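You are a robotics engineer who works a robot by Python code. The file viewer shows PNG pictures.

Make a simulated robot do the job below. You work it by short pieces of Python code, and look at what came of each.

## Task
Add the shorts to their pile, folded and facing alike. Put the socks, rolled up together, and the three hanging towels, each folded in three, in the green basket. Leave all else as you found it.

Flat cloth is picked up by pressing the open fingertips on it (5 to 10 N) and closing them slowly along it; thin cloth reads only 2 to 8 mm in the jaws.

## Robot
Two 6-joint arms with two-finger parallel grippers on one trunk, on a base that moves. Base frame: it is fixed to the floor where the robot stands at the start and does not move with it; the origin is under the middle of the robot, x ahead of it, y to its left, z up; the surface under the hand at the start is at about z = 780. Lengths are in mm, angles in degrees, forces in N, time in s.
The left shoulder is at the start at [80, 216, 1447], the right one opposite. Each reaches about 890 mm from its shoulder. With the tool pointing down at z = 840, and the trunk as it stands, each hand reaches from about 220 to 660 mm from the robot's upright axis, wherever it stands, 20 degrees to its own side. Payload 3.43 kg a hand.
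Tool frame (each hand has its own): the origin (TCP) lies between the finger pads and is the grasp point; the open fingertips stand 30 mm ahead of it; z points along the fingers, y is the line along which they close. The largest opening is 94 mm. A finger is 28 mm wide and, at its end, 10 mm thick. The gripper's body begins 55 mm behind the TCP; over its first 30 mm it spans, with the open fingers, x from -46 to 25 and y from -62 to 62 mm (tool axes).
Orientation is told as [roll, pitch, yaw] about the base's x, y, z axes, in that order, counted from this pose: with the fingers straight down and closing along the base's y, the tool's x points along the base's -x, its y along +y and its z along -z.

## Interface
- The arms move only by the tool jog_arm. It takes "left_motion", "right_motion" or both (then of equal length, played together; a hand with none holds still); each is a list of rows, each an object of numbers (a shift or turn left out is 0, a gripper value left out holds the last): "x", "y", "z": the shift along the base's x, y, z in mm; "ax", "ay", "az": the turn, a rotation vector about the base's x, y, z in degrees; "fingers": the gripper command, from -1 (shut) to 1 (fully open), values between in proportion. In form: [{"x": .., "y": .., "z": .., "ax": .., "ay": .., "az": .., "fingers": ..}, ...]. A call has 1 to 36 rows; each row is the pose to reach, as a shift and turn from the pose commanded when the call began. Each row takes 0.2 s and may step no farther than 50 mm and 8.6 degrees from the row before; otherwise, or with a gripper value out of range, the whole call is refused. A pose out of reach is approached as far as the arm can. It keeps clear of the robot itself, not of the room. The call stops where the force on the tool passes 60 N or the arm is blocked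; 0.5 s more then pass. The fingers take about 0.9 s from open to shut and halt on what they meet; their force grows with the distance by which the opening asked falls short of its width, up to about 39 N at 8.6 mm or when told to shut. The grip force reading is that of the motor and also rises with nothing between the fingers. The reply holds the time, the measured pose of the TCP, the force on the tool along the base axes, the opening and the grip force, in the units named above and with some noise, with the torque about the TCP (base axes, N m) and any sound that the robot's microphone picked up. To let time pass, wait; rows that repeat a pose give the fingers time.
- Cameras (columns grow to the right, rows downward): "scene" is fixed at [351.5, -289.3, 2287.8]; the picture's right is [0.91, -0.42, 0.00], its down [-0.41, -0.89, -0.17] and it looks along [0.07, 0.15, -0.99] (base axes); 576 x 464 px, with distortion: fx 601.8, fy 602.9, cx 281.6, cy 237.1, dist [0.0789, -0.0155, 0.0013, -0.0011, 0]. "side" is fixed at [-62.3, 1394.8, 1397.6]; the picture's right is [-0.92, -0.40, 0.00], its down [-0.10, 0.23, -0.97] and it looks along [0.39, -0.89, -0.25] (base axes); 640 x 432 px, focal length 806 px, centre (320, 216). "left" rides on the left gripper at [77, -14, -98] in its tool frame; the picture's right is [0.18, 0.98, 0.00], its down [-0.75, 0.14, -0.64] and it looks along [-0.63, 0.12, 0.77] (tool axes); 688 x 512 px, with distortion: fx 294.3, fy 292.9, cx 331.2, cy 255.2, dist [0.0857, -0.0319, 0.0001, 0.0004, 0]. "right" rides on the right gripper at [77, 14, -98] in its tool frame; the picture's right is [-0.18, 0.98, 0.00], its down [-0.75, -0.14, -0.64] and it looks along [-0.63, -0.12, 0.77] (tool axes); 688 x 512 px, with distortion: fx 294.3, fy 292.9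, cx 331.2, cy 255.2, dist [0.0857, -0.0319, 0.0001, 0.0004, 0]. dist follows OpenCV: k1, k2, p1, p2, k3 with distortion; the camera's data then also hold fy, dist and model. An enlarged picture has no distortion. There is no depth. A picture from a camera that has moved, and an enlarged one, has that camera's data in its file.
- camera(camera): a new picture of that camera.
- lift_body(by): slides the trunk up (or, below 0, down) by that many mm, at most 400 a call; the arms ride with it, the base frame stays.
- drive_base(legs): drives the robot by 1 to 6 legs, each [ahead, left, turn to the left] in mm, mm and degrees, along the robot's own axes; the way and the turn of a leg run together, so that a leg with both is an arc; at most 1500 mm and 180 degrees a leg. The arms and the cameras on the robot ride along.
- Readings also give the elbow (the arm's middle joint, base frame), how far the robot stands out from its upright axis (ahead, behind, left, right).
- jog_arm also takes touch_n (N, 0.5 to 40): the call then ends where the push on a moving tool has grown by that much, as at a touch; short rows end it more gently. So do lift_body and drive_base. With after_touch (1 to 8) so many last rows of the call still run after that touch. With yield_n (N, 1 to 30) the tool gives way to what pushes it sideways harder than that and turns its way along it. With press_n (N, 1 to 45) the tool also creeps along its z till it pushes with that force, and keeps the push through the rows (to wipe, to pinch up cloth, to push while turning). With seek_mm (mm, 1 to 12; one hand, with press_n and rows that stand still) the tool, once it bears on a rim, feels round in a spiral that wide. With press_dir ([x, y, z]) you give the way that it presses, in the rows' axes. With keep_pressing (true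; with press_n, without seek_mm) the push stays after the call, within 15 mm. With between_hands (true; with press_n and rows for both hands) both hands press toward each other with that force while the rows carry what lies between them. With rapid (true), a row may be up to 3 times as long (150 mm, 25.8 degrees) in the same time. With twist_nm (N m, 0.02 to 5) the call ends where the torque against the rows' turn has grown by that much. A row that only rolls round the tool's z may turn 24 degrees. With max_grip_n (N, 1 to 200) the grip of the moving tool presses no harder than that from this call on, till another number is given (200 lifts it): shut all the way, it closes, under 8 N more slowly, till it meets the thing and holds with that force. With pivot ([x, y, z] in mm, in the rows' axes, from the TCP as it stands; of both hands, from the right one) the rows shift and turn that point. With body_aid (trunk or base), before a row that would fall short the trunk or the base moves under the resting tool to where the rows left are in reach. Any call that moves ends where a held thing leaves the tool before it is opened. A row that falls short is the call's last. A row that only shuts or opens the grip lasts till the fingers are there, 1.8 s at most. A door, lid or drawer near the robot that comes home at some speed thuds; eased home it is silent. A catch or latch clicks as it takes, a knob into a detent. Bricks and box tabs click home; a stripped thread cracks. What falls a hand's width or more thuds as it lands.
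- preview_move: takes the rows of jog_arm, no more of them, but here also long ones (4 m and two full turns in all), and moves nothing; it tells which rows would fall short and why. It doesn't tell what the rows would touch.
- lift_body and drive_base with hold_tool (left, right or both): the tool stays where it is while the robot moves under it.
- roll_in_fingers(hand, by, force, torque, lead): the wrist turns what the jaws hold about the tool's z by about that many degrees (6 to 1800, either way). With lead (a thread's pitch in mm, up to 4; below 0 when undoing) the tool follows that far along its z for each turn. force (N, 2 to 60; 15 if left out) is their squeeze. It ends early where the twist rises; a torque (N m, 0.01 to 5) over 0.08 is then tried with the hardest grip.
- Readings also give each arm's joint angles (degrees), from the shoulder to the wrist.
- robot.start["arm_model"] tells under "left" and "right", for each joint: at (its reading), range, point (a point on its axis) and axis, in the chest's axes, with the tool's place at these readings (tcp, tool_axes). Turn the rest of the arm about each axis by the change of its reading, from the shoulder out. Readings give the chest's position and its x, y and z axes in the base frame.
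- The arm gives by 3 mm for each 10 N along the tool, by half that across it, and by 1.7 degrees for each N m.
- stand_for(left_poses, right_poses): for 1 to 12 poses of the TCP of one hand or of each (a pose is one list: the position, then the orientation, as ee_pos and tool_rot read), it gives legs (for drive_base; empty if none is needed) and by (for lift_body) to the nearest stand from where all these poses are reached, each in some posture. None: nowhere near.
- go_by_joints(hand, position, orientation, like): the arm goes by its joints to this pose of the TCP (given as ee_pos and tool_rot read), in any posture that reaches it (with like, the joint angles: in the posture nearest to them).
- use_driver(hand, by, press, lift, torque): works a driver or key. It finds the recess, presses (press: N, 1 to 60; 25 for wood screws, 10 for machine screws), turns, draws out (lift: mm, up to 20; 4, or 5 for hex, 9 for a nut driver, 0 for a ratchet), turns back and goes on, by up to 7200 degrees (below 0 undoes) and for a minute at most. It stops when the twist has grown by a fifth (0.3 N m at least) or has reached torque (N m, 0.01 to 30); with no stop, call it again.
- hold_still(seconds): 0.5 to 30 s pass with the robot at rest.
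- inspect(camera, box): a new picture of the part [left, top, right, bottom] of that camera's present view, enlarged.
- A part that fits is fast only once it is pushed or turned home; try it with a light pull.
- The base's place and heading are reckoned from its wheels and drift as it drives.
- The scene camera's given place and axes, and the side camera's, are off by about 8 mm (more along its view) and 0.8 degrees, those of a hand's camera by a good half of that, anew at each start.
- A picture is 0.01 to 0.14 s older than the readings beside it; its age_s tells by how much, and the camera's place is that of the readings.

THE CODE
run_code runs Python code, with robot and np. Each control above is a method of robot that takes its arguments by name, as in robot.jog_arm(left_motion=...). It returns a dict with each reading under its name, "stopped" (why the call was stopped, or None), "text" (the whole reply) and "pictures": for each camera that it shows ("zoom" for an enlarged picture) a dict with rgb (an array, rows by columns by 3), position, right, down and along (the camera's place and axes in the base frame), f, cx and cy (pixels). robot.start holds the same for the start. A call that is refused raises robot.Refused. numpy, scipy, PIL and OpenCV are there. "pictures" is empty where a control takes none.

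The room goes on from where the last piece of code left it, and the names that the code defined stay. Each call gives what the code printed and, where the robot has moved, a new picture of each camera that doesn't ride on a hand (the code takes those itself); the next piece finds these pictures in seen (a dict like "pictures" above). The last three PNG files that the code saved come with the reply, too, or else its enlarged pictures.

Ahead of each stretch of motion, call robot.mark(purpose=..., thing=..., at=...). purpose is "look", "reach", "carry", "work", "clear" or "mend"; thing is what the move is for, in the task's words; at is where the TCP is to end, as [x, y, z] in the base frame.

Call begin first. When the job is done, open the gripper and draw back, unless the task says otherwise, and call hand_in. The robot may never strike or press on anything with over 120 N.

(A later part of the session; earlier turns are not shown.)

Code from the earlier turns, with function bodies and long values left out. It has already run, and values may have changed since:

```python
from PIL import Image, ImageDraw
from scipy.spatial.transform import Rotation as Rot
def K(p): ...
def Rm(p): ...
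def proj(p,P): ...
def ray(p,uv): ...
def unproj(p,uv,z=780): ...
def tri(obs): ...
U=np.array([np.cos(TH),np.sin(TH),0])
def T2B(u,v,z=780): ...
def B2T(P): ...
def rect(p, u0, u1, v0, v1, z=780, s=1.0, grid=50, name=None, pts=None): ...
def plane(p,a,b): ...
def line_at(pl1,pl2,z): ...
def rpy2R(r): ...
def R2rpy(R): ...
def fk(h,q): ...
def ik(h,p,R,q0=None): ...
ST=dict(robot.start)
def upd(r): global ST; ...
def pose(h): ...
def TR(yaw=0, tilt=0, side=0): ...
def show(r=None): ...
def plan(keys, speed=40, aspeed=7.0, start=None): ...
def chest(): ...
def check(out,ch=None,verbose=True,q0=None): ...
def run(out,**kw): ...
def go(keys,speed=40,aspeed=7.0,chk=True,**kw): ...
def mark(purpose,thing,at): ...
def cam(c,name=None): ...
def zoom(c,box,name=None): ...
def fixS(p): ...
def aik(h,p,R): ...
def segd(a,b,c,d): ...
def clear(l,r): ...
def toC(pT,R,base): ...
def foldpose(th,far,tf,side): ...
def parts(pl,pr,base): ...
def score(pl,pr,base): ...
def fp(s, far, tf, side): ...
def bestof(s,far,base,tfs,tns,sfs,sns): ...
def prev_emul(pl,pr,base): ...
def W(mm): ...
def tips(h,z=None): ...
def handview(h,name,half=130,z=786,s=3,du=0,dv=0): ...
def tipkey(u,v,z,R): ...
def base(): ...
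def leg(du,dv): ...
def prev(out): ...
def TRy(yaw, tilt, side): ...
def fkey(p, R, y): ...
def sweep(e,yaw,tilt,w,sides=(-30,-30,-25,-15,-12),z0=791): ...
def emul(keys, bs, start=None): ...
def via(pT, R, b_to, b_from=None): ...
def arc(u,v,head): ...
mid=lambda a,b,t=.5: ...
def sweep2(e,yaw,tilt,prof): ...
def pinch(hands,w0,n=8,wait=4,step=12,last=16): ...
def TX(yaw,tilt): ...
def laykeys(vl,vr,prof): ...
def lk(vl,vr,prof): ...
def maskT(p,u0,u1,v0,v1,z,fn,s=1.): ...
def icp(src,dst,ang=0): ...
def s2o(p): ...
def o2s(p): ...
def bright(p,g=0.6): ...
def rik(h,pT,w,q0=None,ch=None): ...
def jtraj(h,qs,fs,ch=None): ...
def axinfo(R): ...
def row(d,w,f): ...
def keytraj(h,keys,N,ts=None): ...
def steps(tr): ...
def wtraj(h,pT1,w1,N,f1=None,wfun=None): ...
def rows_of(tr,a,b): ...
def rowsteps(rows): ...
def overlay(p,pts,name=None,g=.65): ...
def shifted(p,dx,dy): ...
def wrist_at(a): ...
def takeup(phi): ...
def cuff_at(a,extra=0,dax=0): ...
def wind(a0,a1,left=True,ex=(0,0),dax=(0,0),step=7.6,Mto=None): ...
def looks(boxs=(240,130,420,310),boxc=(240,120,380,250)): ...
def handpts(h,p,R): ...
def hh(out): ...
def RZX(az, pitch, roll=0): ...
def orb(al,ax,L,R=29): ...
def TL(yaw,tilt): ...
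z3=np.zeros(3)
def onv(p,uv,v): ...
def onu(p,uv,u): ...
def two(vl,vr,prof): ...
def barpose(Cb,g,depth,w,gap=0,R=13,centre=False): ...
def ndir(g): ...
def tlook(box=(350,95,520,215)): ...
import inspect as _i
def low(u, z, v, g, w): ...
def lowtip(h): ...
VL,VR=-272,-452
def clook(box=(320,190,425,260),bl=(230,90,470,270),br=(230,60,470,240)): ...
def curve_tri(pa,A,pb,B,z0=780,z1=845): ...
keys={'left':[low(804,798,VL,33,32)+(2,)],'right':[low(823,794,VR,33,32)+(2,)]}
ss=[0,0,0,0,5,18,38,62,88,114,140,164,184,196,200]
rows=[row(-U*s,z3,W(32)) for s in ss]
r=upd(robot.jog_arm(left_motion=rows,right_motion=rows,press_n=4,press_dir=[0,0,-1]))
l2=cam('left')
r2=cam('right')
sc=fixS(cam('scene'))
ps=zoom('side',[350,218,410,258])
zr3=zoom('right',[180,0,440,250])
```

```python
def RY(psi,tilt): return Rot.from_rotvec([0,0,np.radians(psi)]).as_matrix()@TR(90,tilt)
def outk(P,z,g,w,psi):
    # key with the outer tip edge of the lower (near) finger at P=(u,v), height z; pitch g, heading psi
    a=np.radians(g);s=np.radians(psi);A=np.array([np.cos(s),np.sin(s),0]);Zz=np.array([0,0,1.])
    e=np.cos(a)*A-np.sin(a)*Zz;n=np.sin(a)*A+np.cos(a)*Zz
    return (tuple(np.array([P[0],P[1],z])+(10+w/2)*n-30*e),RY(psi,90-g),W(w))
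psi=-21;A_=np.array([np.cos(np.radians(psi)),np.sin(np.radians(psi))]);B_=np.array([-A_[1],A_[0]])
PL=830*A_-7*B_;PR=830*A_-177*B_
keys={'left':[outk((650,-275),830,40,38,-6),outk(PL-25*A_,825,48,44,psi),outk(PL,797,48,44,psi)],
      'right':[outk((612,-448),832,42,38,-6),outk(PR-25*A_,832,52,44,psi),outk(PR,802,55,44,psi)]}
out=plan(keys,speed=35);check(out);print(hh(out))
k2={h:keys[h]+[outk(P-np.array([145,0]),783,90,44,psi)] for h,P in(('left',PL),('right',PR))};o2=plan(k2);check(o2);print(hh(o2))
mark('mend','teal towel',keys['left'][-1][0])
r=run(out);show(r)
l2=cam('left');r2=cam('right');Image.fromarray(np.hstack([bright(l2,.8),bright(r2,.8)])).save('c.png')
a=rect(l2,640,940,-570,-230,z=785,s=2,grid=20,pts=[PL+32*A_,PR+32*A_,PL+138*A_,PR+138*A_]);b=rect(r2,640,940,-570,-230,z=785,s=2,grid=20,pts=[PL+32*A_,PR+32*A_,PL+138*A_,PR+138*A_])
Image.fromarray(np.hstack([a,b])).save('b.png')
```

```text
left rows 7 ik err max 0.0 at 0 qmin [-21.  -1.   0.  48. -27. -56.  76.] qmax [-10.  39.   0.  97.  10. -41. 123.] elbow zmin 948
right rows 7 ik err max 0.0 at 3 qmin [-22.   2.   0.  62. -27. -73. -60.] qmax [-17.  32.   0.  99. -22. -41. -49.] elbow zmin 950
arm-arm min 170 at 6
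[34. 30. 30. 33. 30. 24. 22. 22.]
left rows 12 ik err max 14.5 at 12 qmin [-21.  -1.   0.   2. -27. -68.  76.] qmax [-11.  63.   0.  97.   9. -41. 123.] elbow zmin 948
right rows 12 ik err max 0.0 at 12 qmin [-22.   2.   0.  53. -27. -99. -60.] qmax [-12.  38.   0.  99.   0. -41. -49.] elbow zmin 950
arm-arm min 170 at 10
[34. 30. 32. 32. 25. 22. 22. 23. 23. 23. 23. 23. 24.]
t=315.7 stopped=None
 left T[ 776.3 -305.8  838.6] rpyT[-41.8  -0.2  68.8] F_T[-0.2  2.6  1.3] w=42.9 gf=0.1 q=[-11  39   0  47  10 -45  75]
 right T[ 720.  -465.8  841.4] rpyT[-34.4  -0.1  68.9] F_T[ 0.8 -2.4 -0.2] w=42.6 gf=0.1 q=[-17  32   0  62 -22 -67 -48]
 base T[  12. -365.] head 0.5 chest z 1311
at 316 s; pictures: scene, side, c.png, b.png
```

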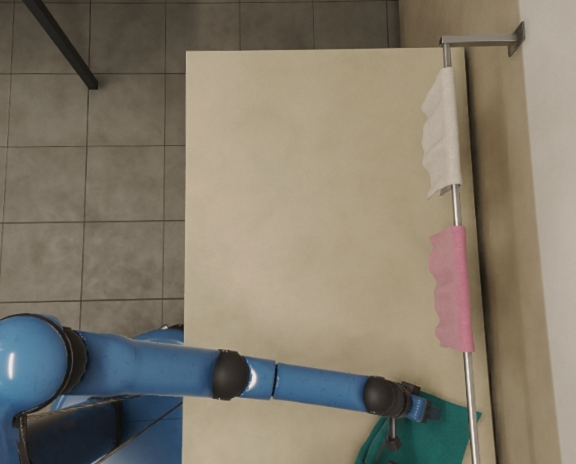

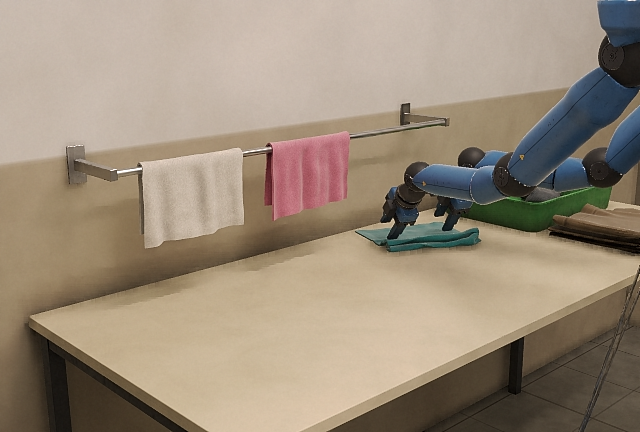

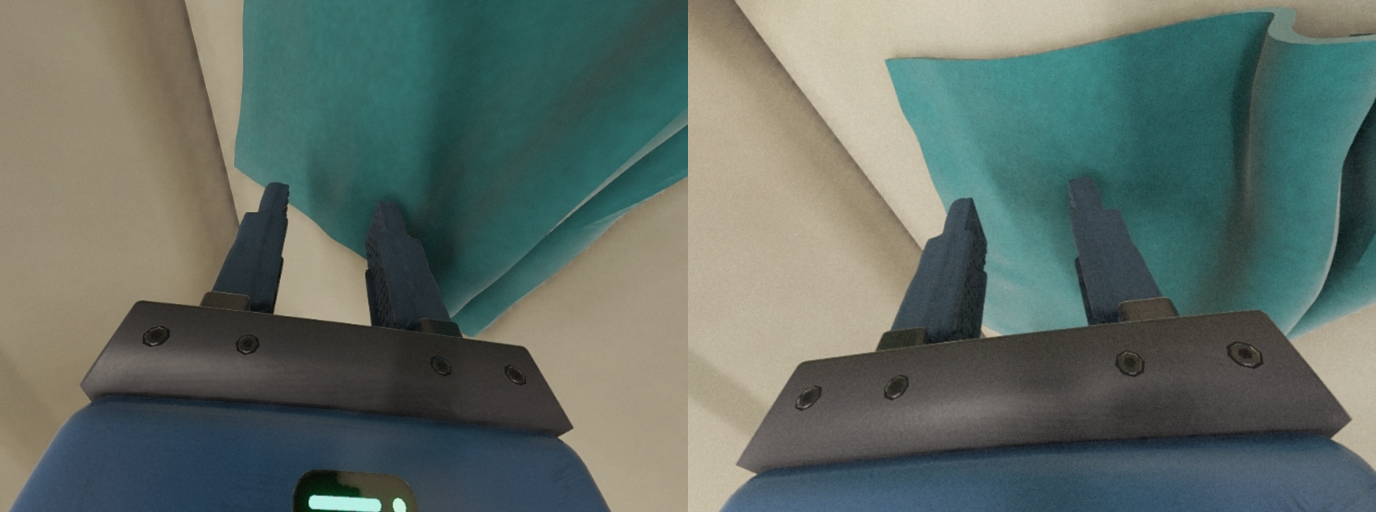

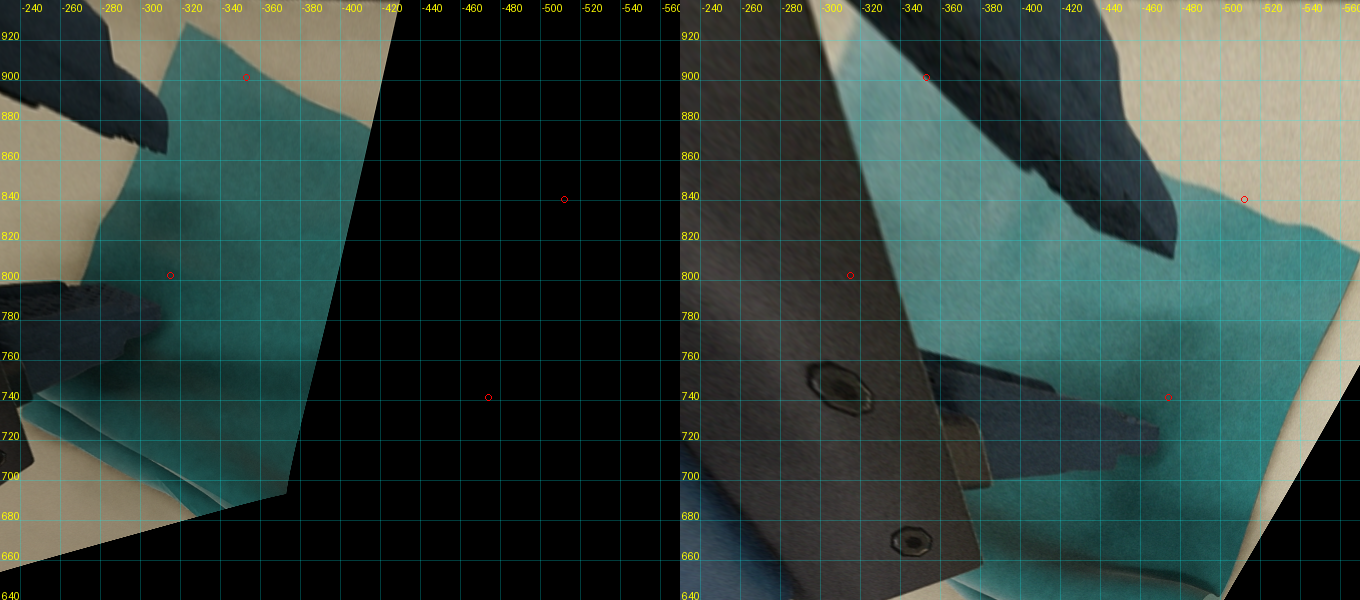

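```python
PL=834*A_-7*B_;PR=827*A_-189*B_
M0=(PL+PR)/2;M1=np.array([568,-381.])
def st(f,h):
    ps_=psi*(1-f);c,s=np.cos(np.radians(ps_-psi)),np.sin(np.radians(ps_-psi));P0=(PL if h=='left' else PR)-M0
    P=M0+(M1-M0)*f+np.array([c*P0[0]-s*P0[1],s*P0[0]+c*P0[1]]);g0=48 if h=='left' else 55
    return outk(P,784,g0+(90-g0)*f**1.3,44,ps_)
mark('mend','teal towel',st(1,'left')[0])
k0={h:[st(0,h)+(2,)] for h in('left','right')}
keys={h:[st(0,h)+(3,)]+[st(f,h)+(n,) for f,n in((.1,2),(.3,2),(.5,2),(.7,2),(.9,2),(1,2))] for h in('left','right')}
o=plan(keys);check(o);print(hh(o))
r=go(k0,speed=15)
r=go(keys,press_n=5,press_dir=[0,0,-1]);show(r)
l2=cam('left');r2=cam('right');Image.fromarray(np.hstack([bright(l2,.8),bright(r2,.8)])).save('c.png')
pp=np.vstack([B2T(tips(h))[:,:2] for h in('left','right')])
a=rect(l2,440,760,-560,-210,z=785,s=2,grid=20,pts=pp);b=rect(r2,440,760,-560,-210,z=785,s=2,grid=20,pts=pp)
Image.fromarray(np.hstack([a,b])).save('b.png')
Image.fromarray(bright(zoom('side',[380,200,530,300]),.7)).save('a.png')
```

```text
left rows 15 ik err max 0.0 at 14 qmin [-16.  29.   0.  42.  -2. -97.  75.] qmax [-11.  40.   0.  69.  10. -41. 105.] elbow zmin 1013
right rows 15 ik err max 0.0 at 9 qmin [-17.  25.   0.  61. -22. -99. -78.] qmax [-12.  32.   0.  75.  -0. -65. -48.] elbow zmin 998
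arm-arm min 170 at 0
[22. 27. 32. 35. 35. 35. 35. 35. 35. 35. 36. 36. 37. 37. 37. 37.]
t=320.9 stopped=None
 left T[ 603.6 -290.7  814.4] rpyT[ 0.1 -0.2 89.8] F_T[0.8 0.7 1.8] w=42.9 gf=0.1 q=[-16  30   0  67   0 -97 105]
 right T[ 597.  -472.2  814.1] rpyT[-0.2  0.  90.5] F_T[ 1.7 -0.9  2. ] w=42.2 gf=0.5 q=[-12  27   0  72   0 -99 -78]
 base T[  12. -365.] head 0.5 chest z 1311
at 321 s; pictures: scene, side, c.png, b.png, a.png
```

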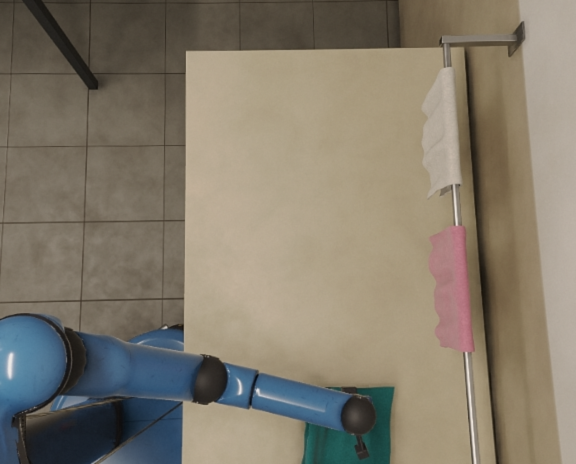

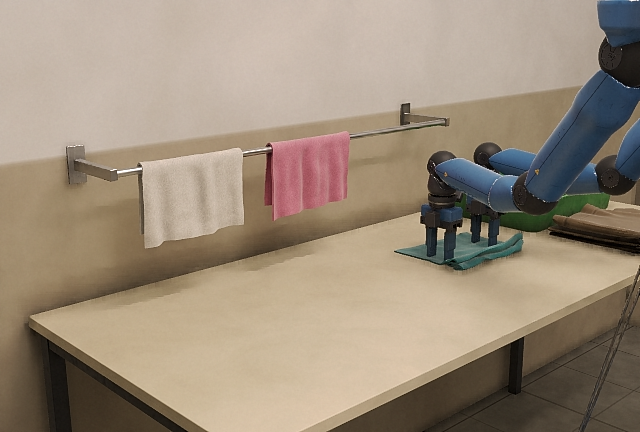

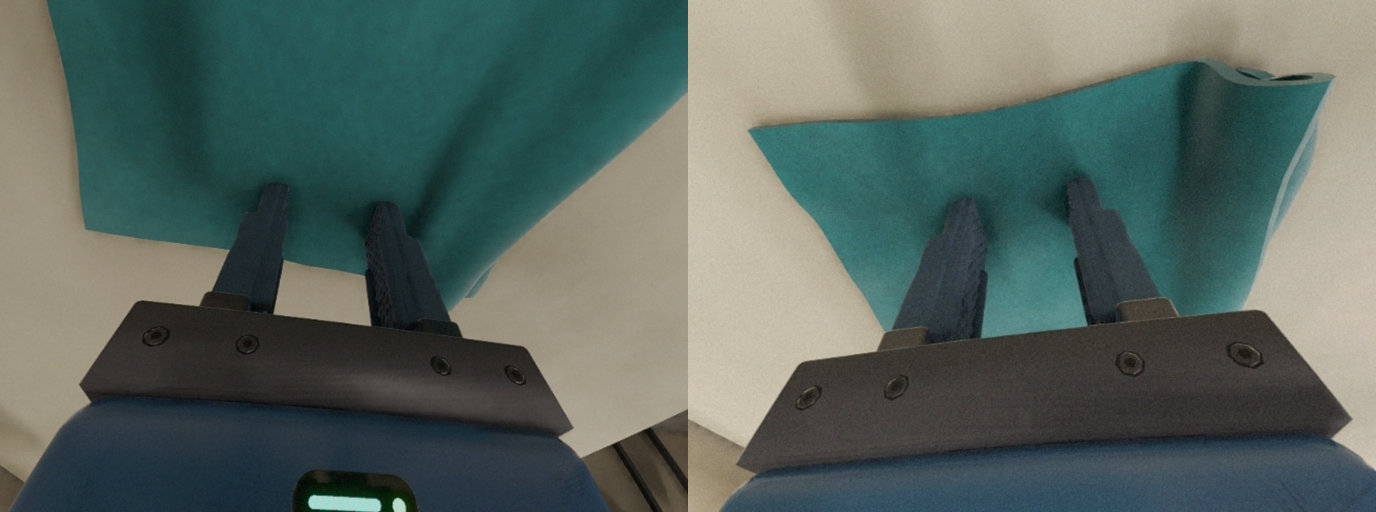

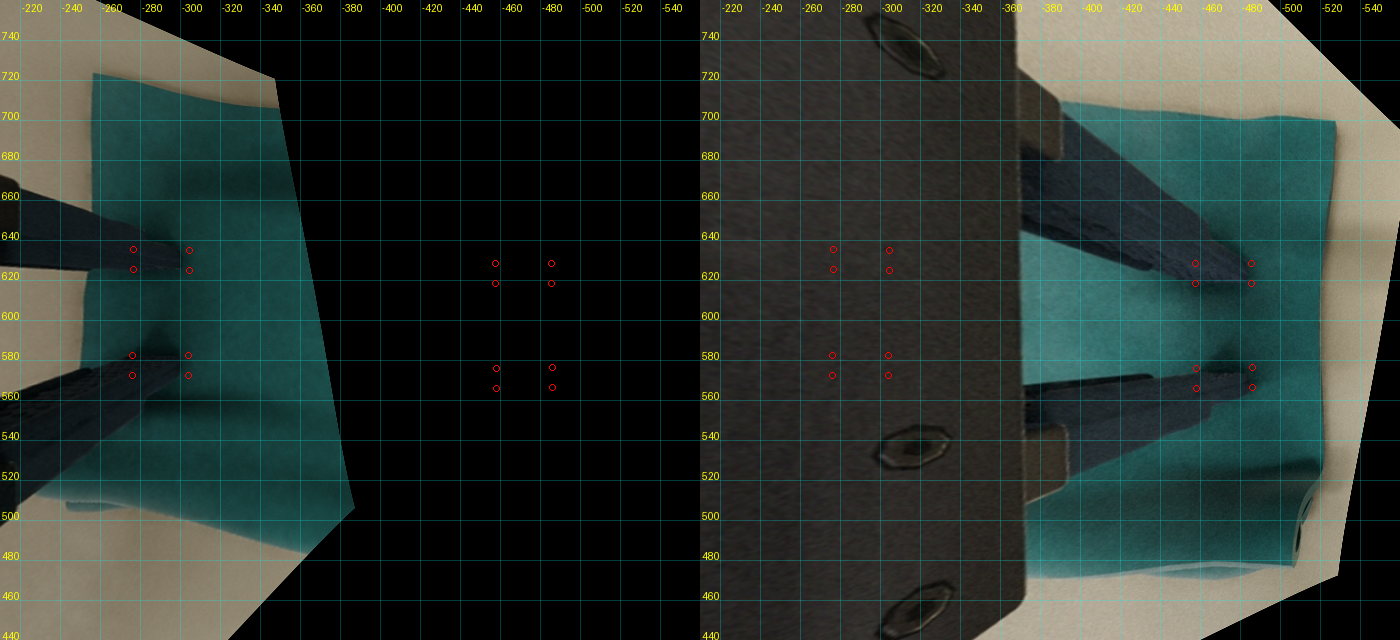

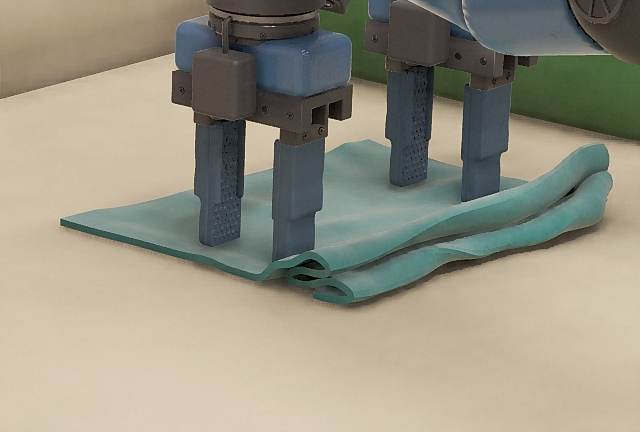

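```python
mark('mend','teal towel',(600,-290,814))
r=pinch(['left','right'],43,n=7,wait=3,step=9,last=16)
VL,VR=-290,-473
keys=two(VL,VR,[(598,850,3),(590,930,22),(590,1030,40),(590,1125,55)])
out=plan(keys,speed=40);check(out)
mark('mend','teal towel',(590,VL,1125))
if ST['left_width']>2 and ST['right_width']>2:
    r=run(out);show(r)
tlook([370,100,570,235])
```

```text
t=328.7 stopped=None
 left T[ 603.9 -290.7  813.2] rpyT[-0.2 -0.1 90.1] F_T[0.  0.4 7. ] w=6.8 gf=4.8 q=[-15  30   0  66   0 -97 105]
 right T[ 596.7 -471.7  813.7] rpyT[-0.4  0.  90.4] F_T[ 2.  -1.2  7. ] w=7.2 gf=6.4 q=[-12  27   0  72   0 -98 -78]
 base T[  12. -365.] head 0.5 chest z 1311
left rows 9 ik err max 0.0 at 0 qmin [ -23.   19.    0.   66.  -19. -103.  101.] qmax [-15.  30.   0. 127.  -0. -96. 106.] elbow zmin 980
right rows 9 ik err max 0.0 at 9 qmin [ -18.   17.    0.   71.  -15. -103.  -81.] qmax [-12.  27.   0. 130.  -0. -96. -78.] elbow zmin 977
arm-arm min 181 at 0
t=331.0 stopped=None
 left T[ 589.8 -289.7 1121.4] rpyT[-54.8   0.1  90. ] F_T[-1.4 -0.5  1. ] w=3.8 gf=38.6 q=[-23  21   0 128 -18 -96 102]
 right T[ 590.7 -473.7 1121.7] rpyT[-54.5  -0.3  89.9] F_T[ 3.5 -2.4 -2. ] w=4.2 gf=39.1 q=[-18  20   0 130 -14 -97 -81]
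 base T[  12. -365.] head 0.5 chest z 1311
at 331 s; pictures: scene, side, a.png, c.png
```

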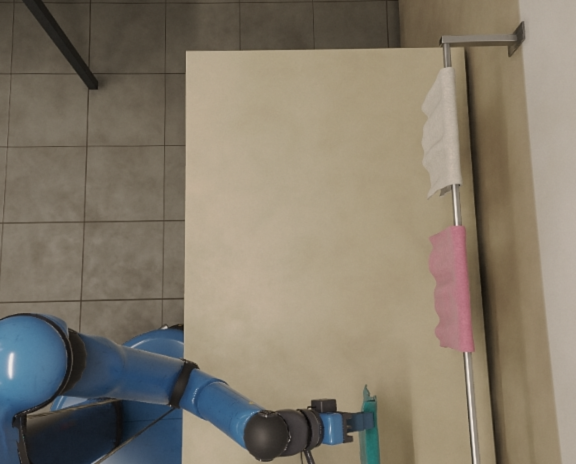

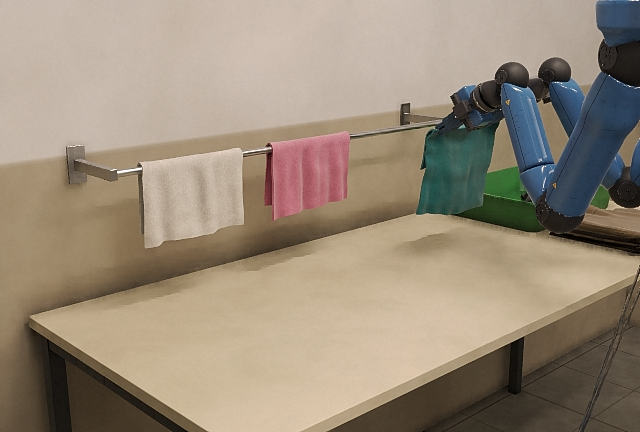

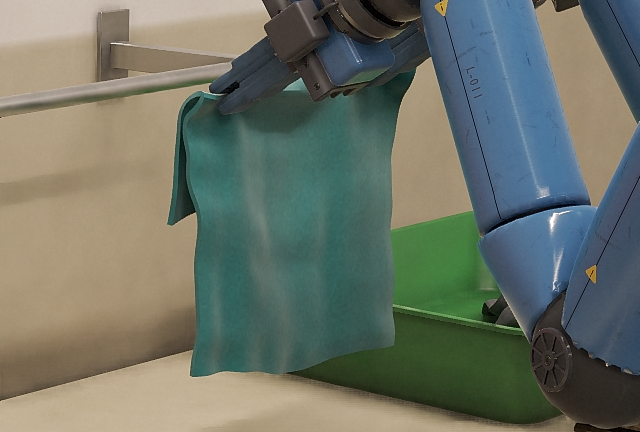

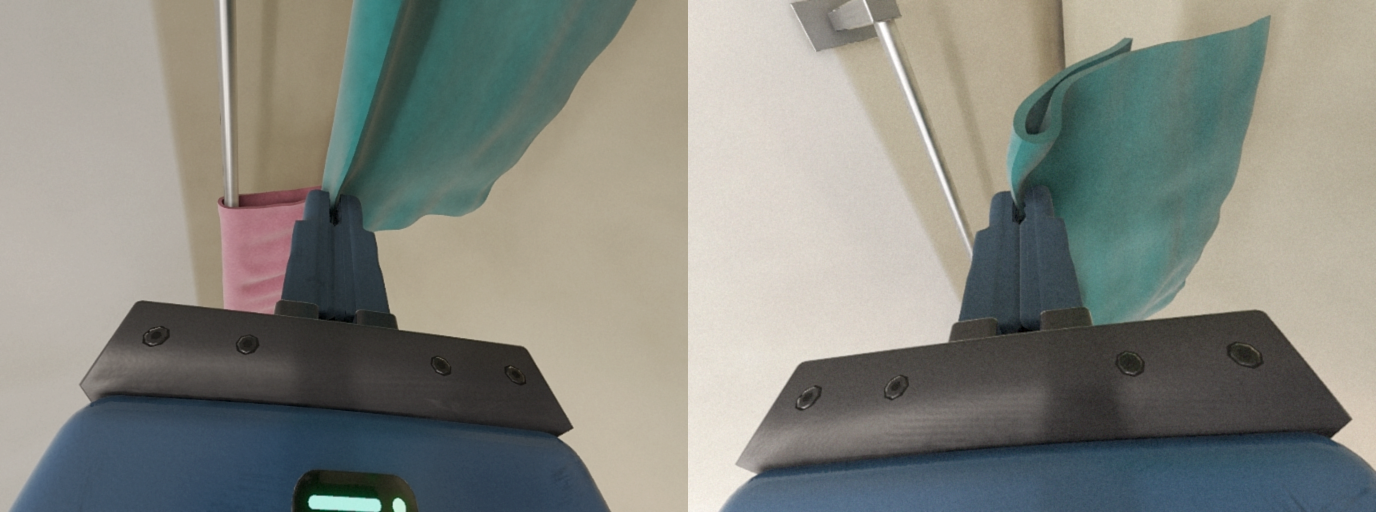

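```python
p=zoom('side',[370,100,570,235])
for uv in((195,93),(170,225),(192,377),(210,90)): print(uv,np.round(onv(p,uv,-234)))
print(B2T(tips('left')).mean(0))
r2=cam('right')
for uv in((1030-688,142),(1020-688,110),(1130-688,40),(1269-688,16)): print(uv,np.round(onv(r2,uv,-522)))
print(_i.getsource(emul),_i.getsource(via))
```

```text
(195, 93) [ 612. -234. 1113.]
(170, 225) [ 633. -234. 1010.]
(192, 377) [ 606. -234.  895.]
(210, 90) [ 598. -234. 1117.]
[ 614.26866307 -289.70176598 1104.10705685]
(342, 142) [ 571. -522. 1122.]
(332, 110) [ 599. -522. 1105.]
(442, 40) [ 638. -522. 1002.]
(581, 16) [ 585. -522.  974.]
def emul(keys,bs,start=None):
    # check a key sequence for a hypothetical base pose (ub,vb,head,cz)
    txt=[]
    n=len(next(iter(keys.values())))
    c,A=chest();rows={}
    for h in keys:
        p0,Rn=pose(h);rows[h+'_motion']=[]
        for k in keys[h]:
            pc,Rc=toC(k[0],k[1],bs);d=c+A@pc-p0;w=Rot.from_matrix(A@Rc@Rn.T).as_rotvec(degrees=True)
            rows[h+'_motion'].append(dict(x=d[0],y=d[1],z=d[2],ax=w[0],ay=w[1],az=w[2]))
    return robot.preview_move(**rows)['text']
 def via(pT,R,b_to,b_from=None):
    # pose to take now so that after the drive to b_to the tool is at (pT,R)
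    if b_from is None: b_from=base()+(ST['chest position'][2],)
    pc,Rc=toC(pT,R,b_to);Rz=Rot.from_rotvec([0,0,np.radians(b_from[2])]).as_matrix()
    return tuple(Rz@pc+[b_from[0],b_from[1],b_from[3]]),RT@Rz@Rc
at 334 s; pictures: 458_zoom.png
```

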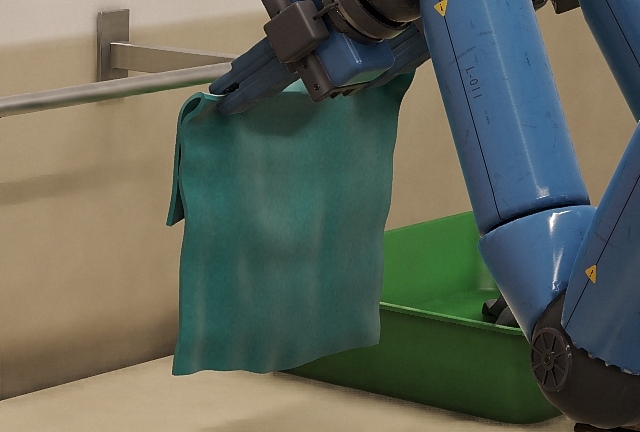

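```python
mark('carry','teal towel',(590,-675,1122))
r=upd(robot.drive_base(legs=[arc(12,-750,0)]));show(r)
l2,r2=tlook([430,110,640,252])
pp=np.vstack([B2T(tips(h))[:,:2] for h in('left','right')])
a=rect(l2,500,920,-1000,-560,z=874,s=1.5,grid=20,pts=pp);b=rect(r2,500,920,-1100,-660,z=800,s=1.5,grid=20,pts=pp)
Image.fromarray(np.hstack([a,b])).save('b.png')
```

```text
t=336.7 stopped=None
 left T[ 586.2 -678.9 1120.8] rpyT[-54.7   0.1  89.2] F_T[-1.6 -0.3  2.3] w=3.8 gf=38.9 q=[-23  21   0 128 -18 -96 102]
 right T[ 584.6 -862.7 1120.8] rpyT[-54.9  -0.2  89.1] F_T[ 1.2 -1.7 -0.8] w=4.2 gf=39.2 q=[-18  20   0 130 -15 -96 -81]
 base T[   4.  -744.4] head -0.8 chest z 1311
at 337 s; pictures: scene, side, a.png, c.png, b.png
```

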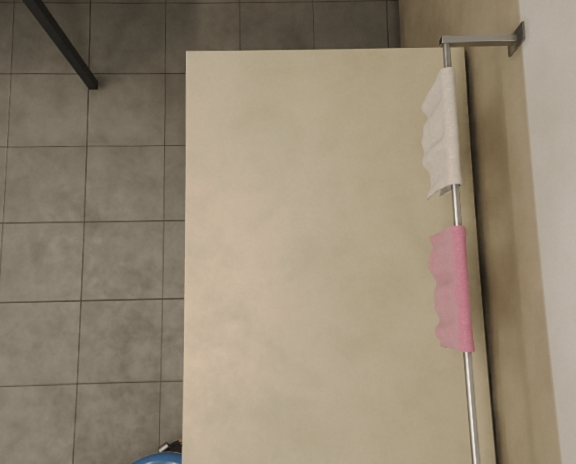

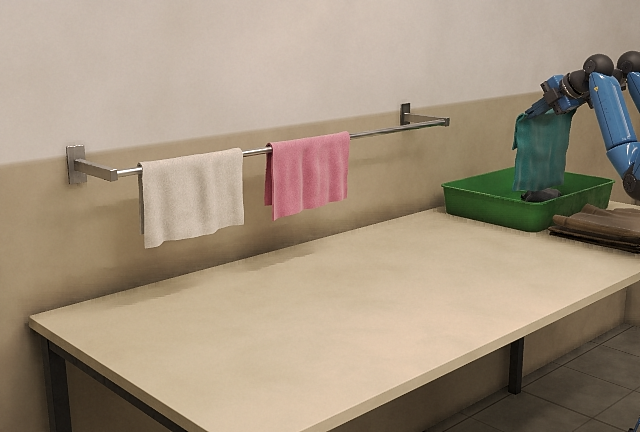

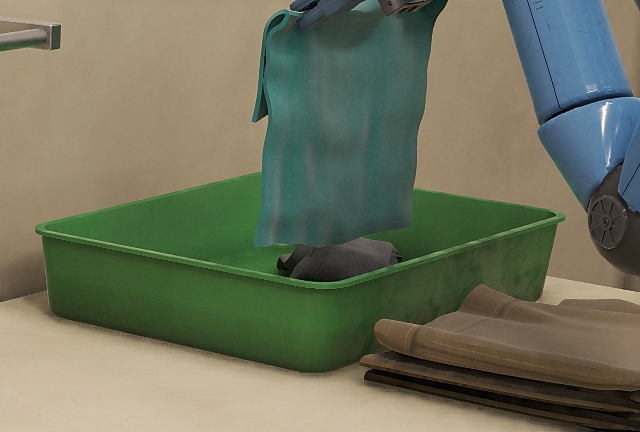

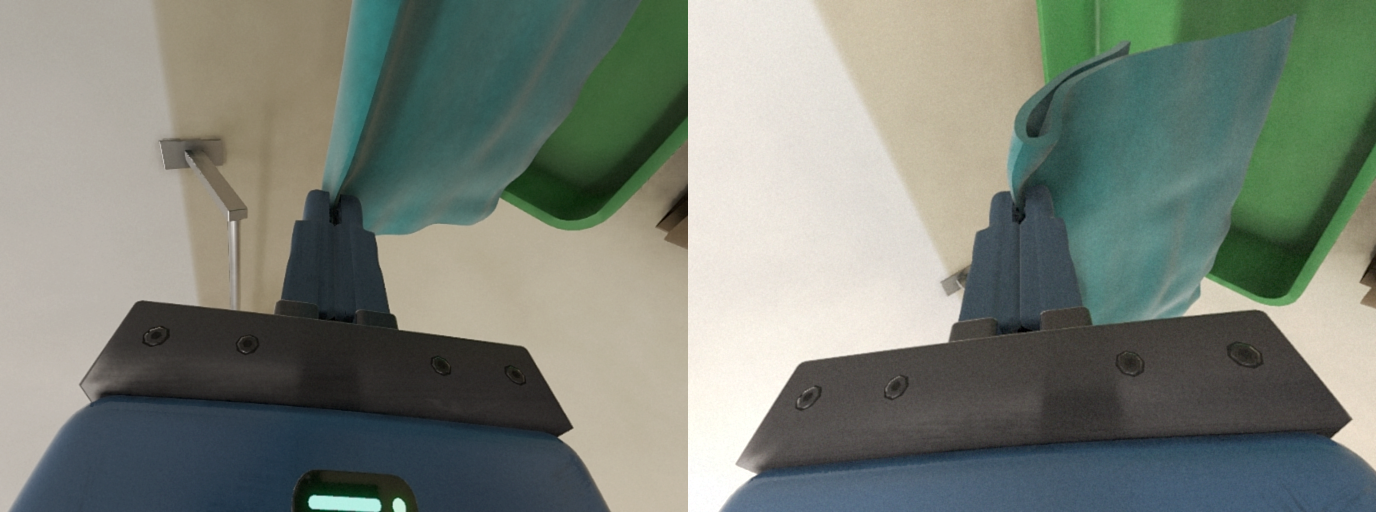

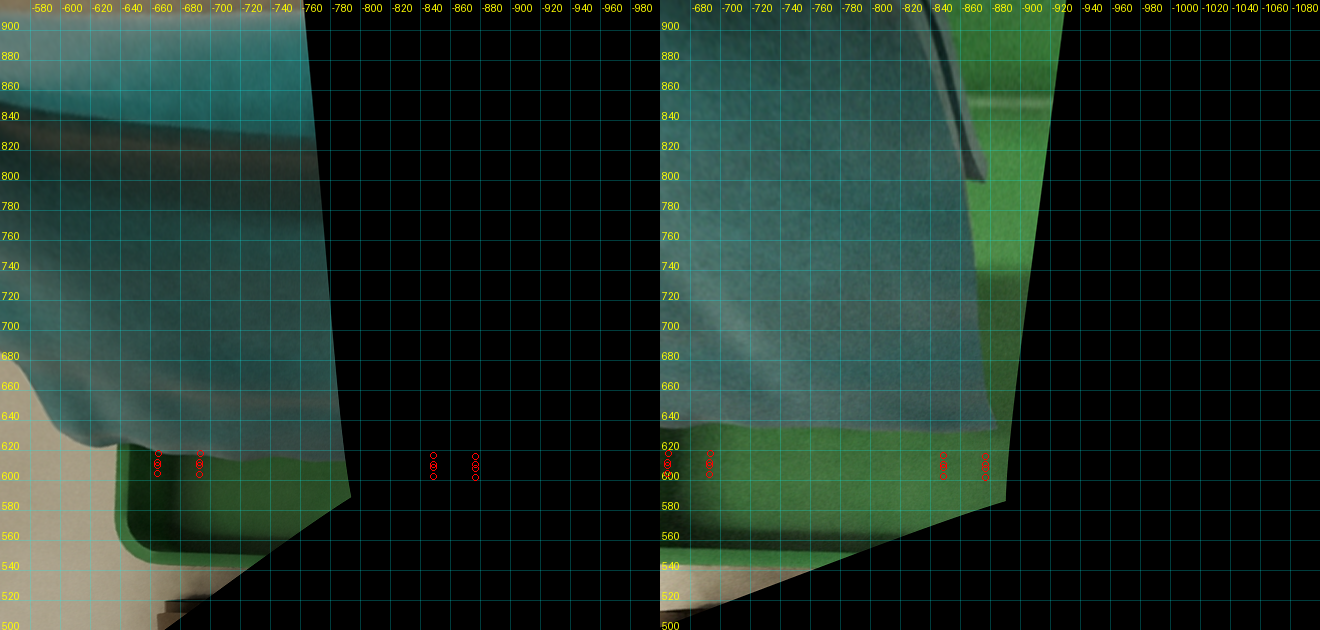

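```python
def twot(vl,vr,prof):
    return {h:[(tipkey(k[0],v,k[1],TR(90,k[2])),TR(90,k[2]))+tuple(k[3:]) for k in prof] for h,v in(('left',vl),('right',vr))}
VL,VR=-697,-881
p1=[(655,1100,53,None,3),(690,1060,48,None,3),(692,1002,40,None,3),(634,946,32,None,3.5),(575,898,24,None,4)]
p2=[(615,858,20,None,3),(652,826,17,None,3),(684,806,15,None,3)]
o=plan(twot(VL,VR,p1+p2));check(o);print(prev(plan(twot(VL,VR,p1+p2),speed=40))[:400])
mark('carry','teal towel',twot(VL,VR,p1)['left'][-1][0])
r=go(twot(VL,VR,p1));show(r)
l2,r2=tlook([430,130,610,252])
```

```text
left rows 26 ik err max 0.0 at 15 qmin [ -23.   16.    0.   60.  -19. -100.  102.] qmax [-16.  36.   0. 128.  -4. -81. 109.] elbow zmin 974
right rows 26 ik err max 0.0 at 14 qmin [ -18.   14.    0.   65.  -15. -100.  -83.] qmax [ -9.  33.   0. 130.  -2. -83. -80.] elbow zmin 967
arm-arm min 184 at 0
every row is in reach
t=341.4 stopped=None
 left T[ 562.1 -695.9  925.7] rpyT[-24.   -0.1  89.8] F_T[-1.5 -1.1  0.3] w=3.8 gf=39.5 q=[ -22   16    0  106   -9 -100  109]
 right T[ 562.2 -879.2  925.5] rpyT[-23.9   0.3  90.1] F_T[ 0.9 -1.9 -0.6] w=3.8 gf=38.8 q=[ -13   14    0  110   -5 -100  -80]
 base T[   3.9 -744.3] head -0.8 chest z 1311
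at 342 s; pictures: scene, side, a.png, c.png
```

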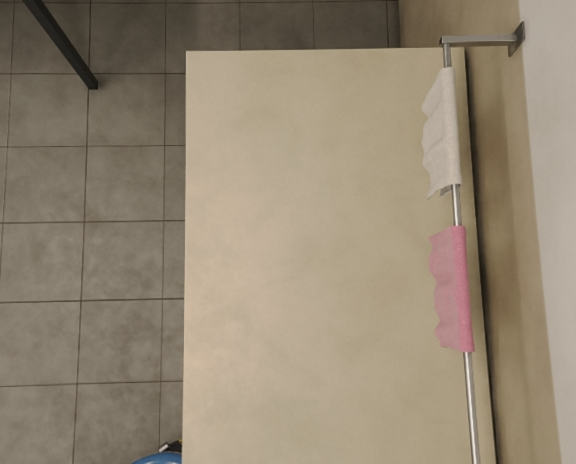

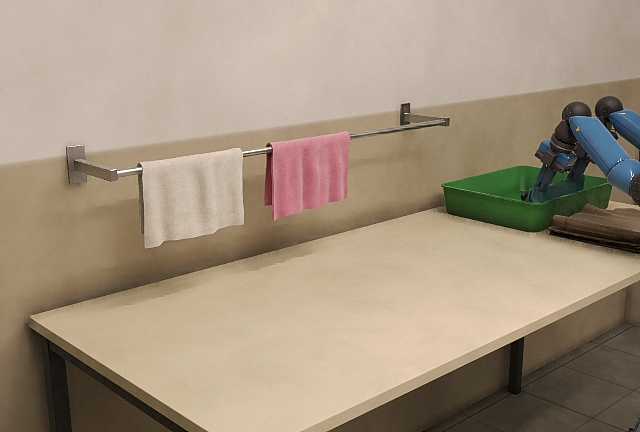

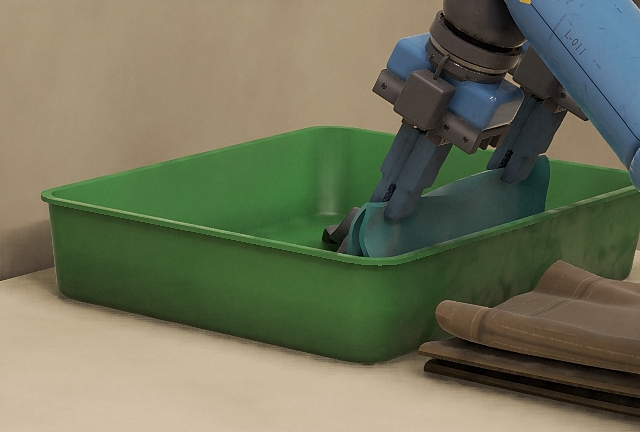

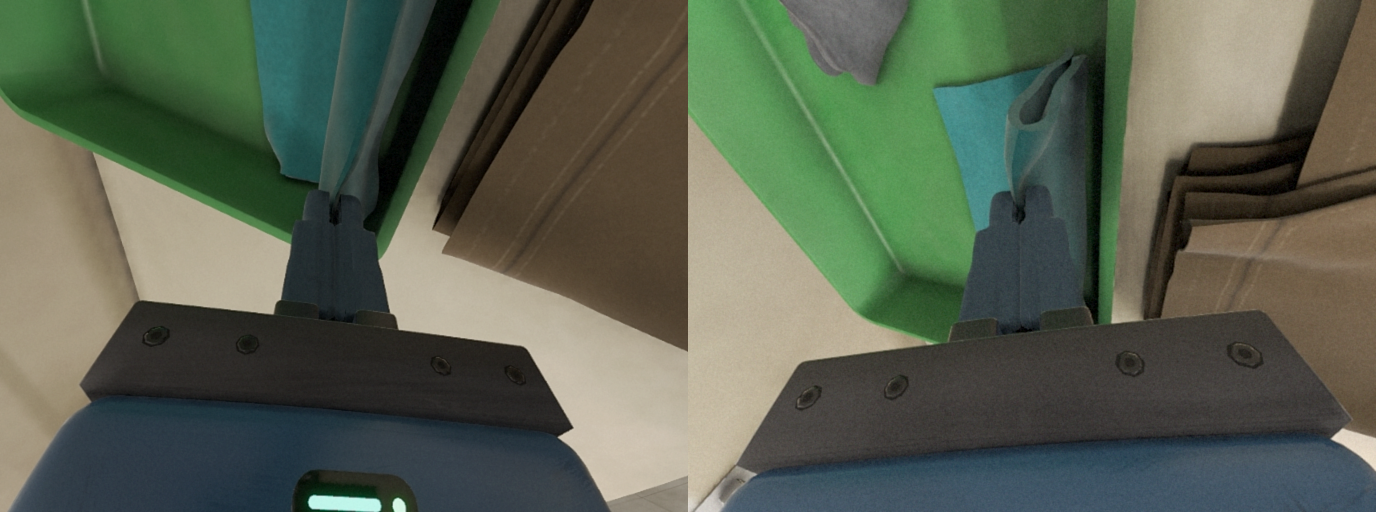

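```python
pp=np.vstack([B2T(tips(h))[:,:2] for h in('left','right')])
a=rect(l2,520,880,-860,-600,z=787,s=2,grid=20,pts=pp);b=rect(r2,520,880,-1020,-700,z=787,s=2,grid=20,pts=pp)
Image.fromarray(bright({'rgb':np.hstack([a,b])},.75)).save('b.png')
zr3=zoom('right',[220,20,460,200]);Image.fromarray(bright(zr3,.6)).resize((1376,1032),Image.LANCZOS).save('a.png')
```

```text
at 342 s; pictures: b.png, a.png
```

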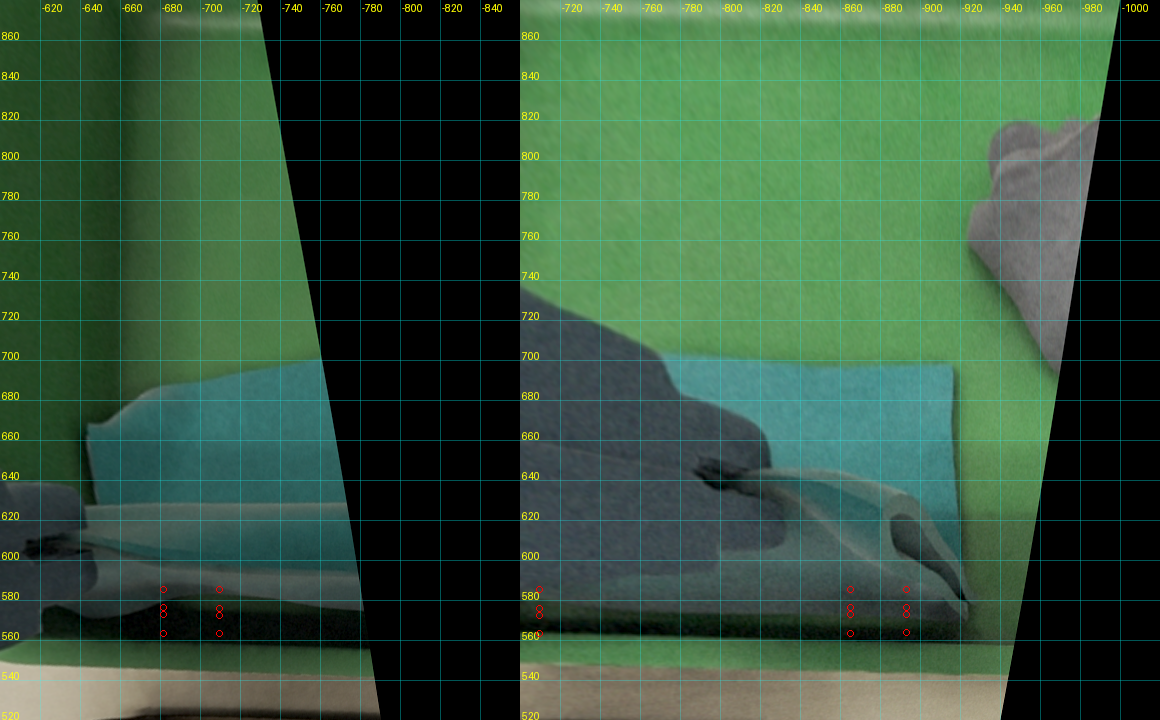

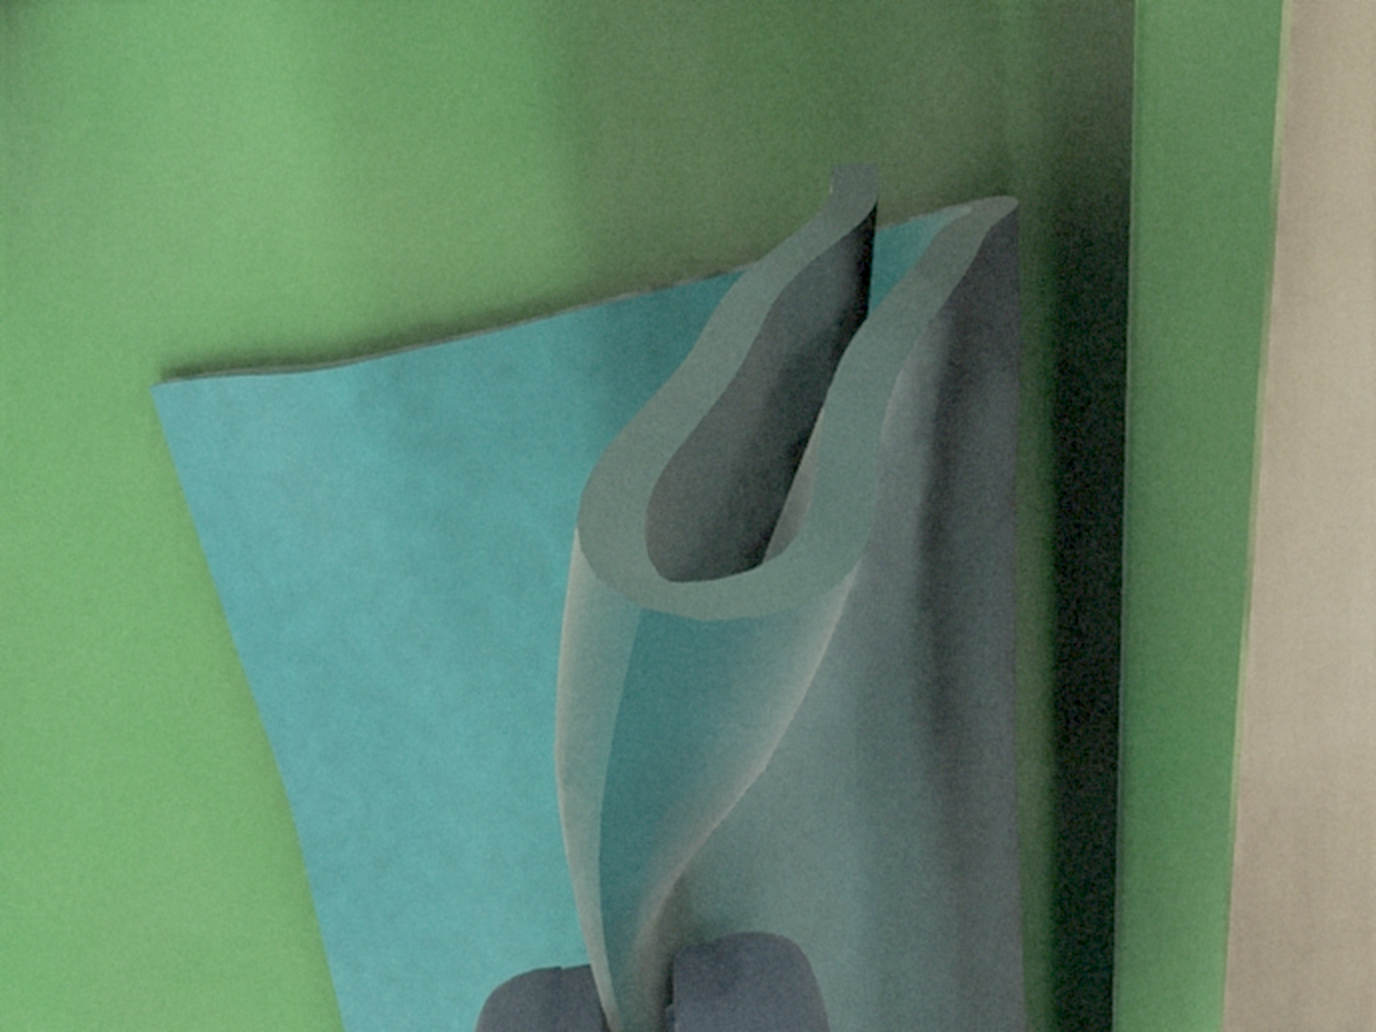

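```python
p2=[(590,872,22,None,2.5),(628,838,19,None,3),(666,816,17,None,3),(692,806,16,None,3)]
k=twot(VL-2,VR-1,p2)
mark('work','teal towel',k['left'][-1][0])
r=go(k);show(r)
def blook(z=800):
    l2=cam('left');r2=cam('right');Image.fromarray(np.hstack([bright(l2,.65),bright(r2,.65)])).save('c.png')
    pp=np.vstack([B2T(tips(h))[:,:2] for h in('left','right')])
    a=rect(l2,520,880,-860,-600,z=z,s=2,grid=20,pts=pp);b=rect(r2,520,880,-1020,-700,z=z,s=2,grid=20,pts=pp)
    Image.fromarray(bright({'rgb':np.hstack([a,b])},.75)).save('b.png');return l2,r2
l2,r2=blook()
```

```text
t=345.0 stopped=None
 left T[ 684.3 -698.8  834.5] rpyT[-16.1   0.2  90.2] F_T[-1.  -0.2  1.8] w=3.8 gf=39.0 q=[-17  37   0  58  -5 -79 108]
 right T[ 684.5 -882.3  835.2] rpyT[-16.1  -0.4  90.1] F_T[ 0.9 -1.  -0.9] w=3.8 gf=39.4 q=[ -9  34   0  64  -2 -81 -82]
 base T[   3.9 -744.3] head -0.8 chest z 1311
at 345 s; pictures: scene, side, c.png, b.png
```

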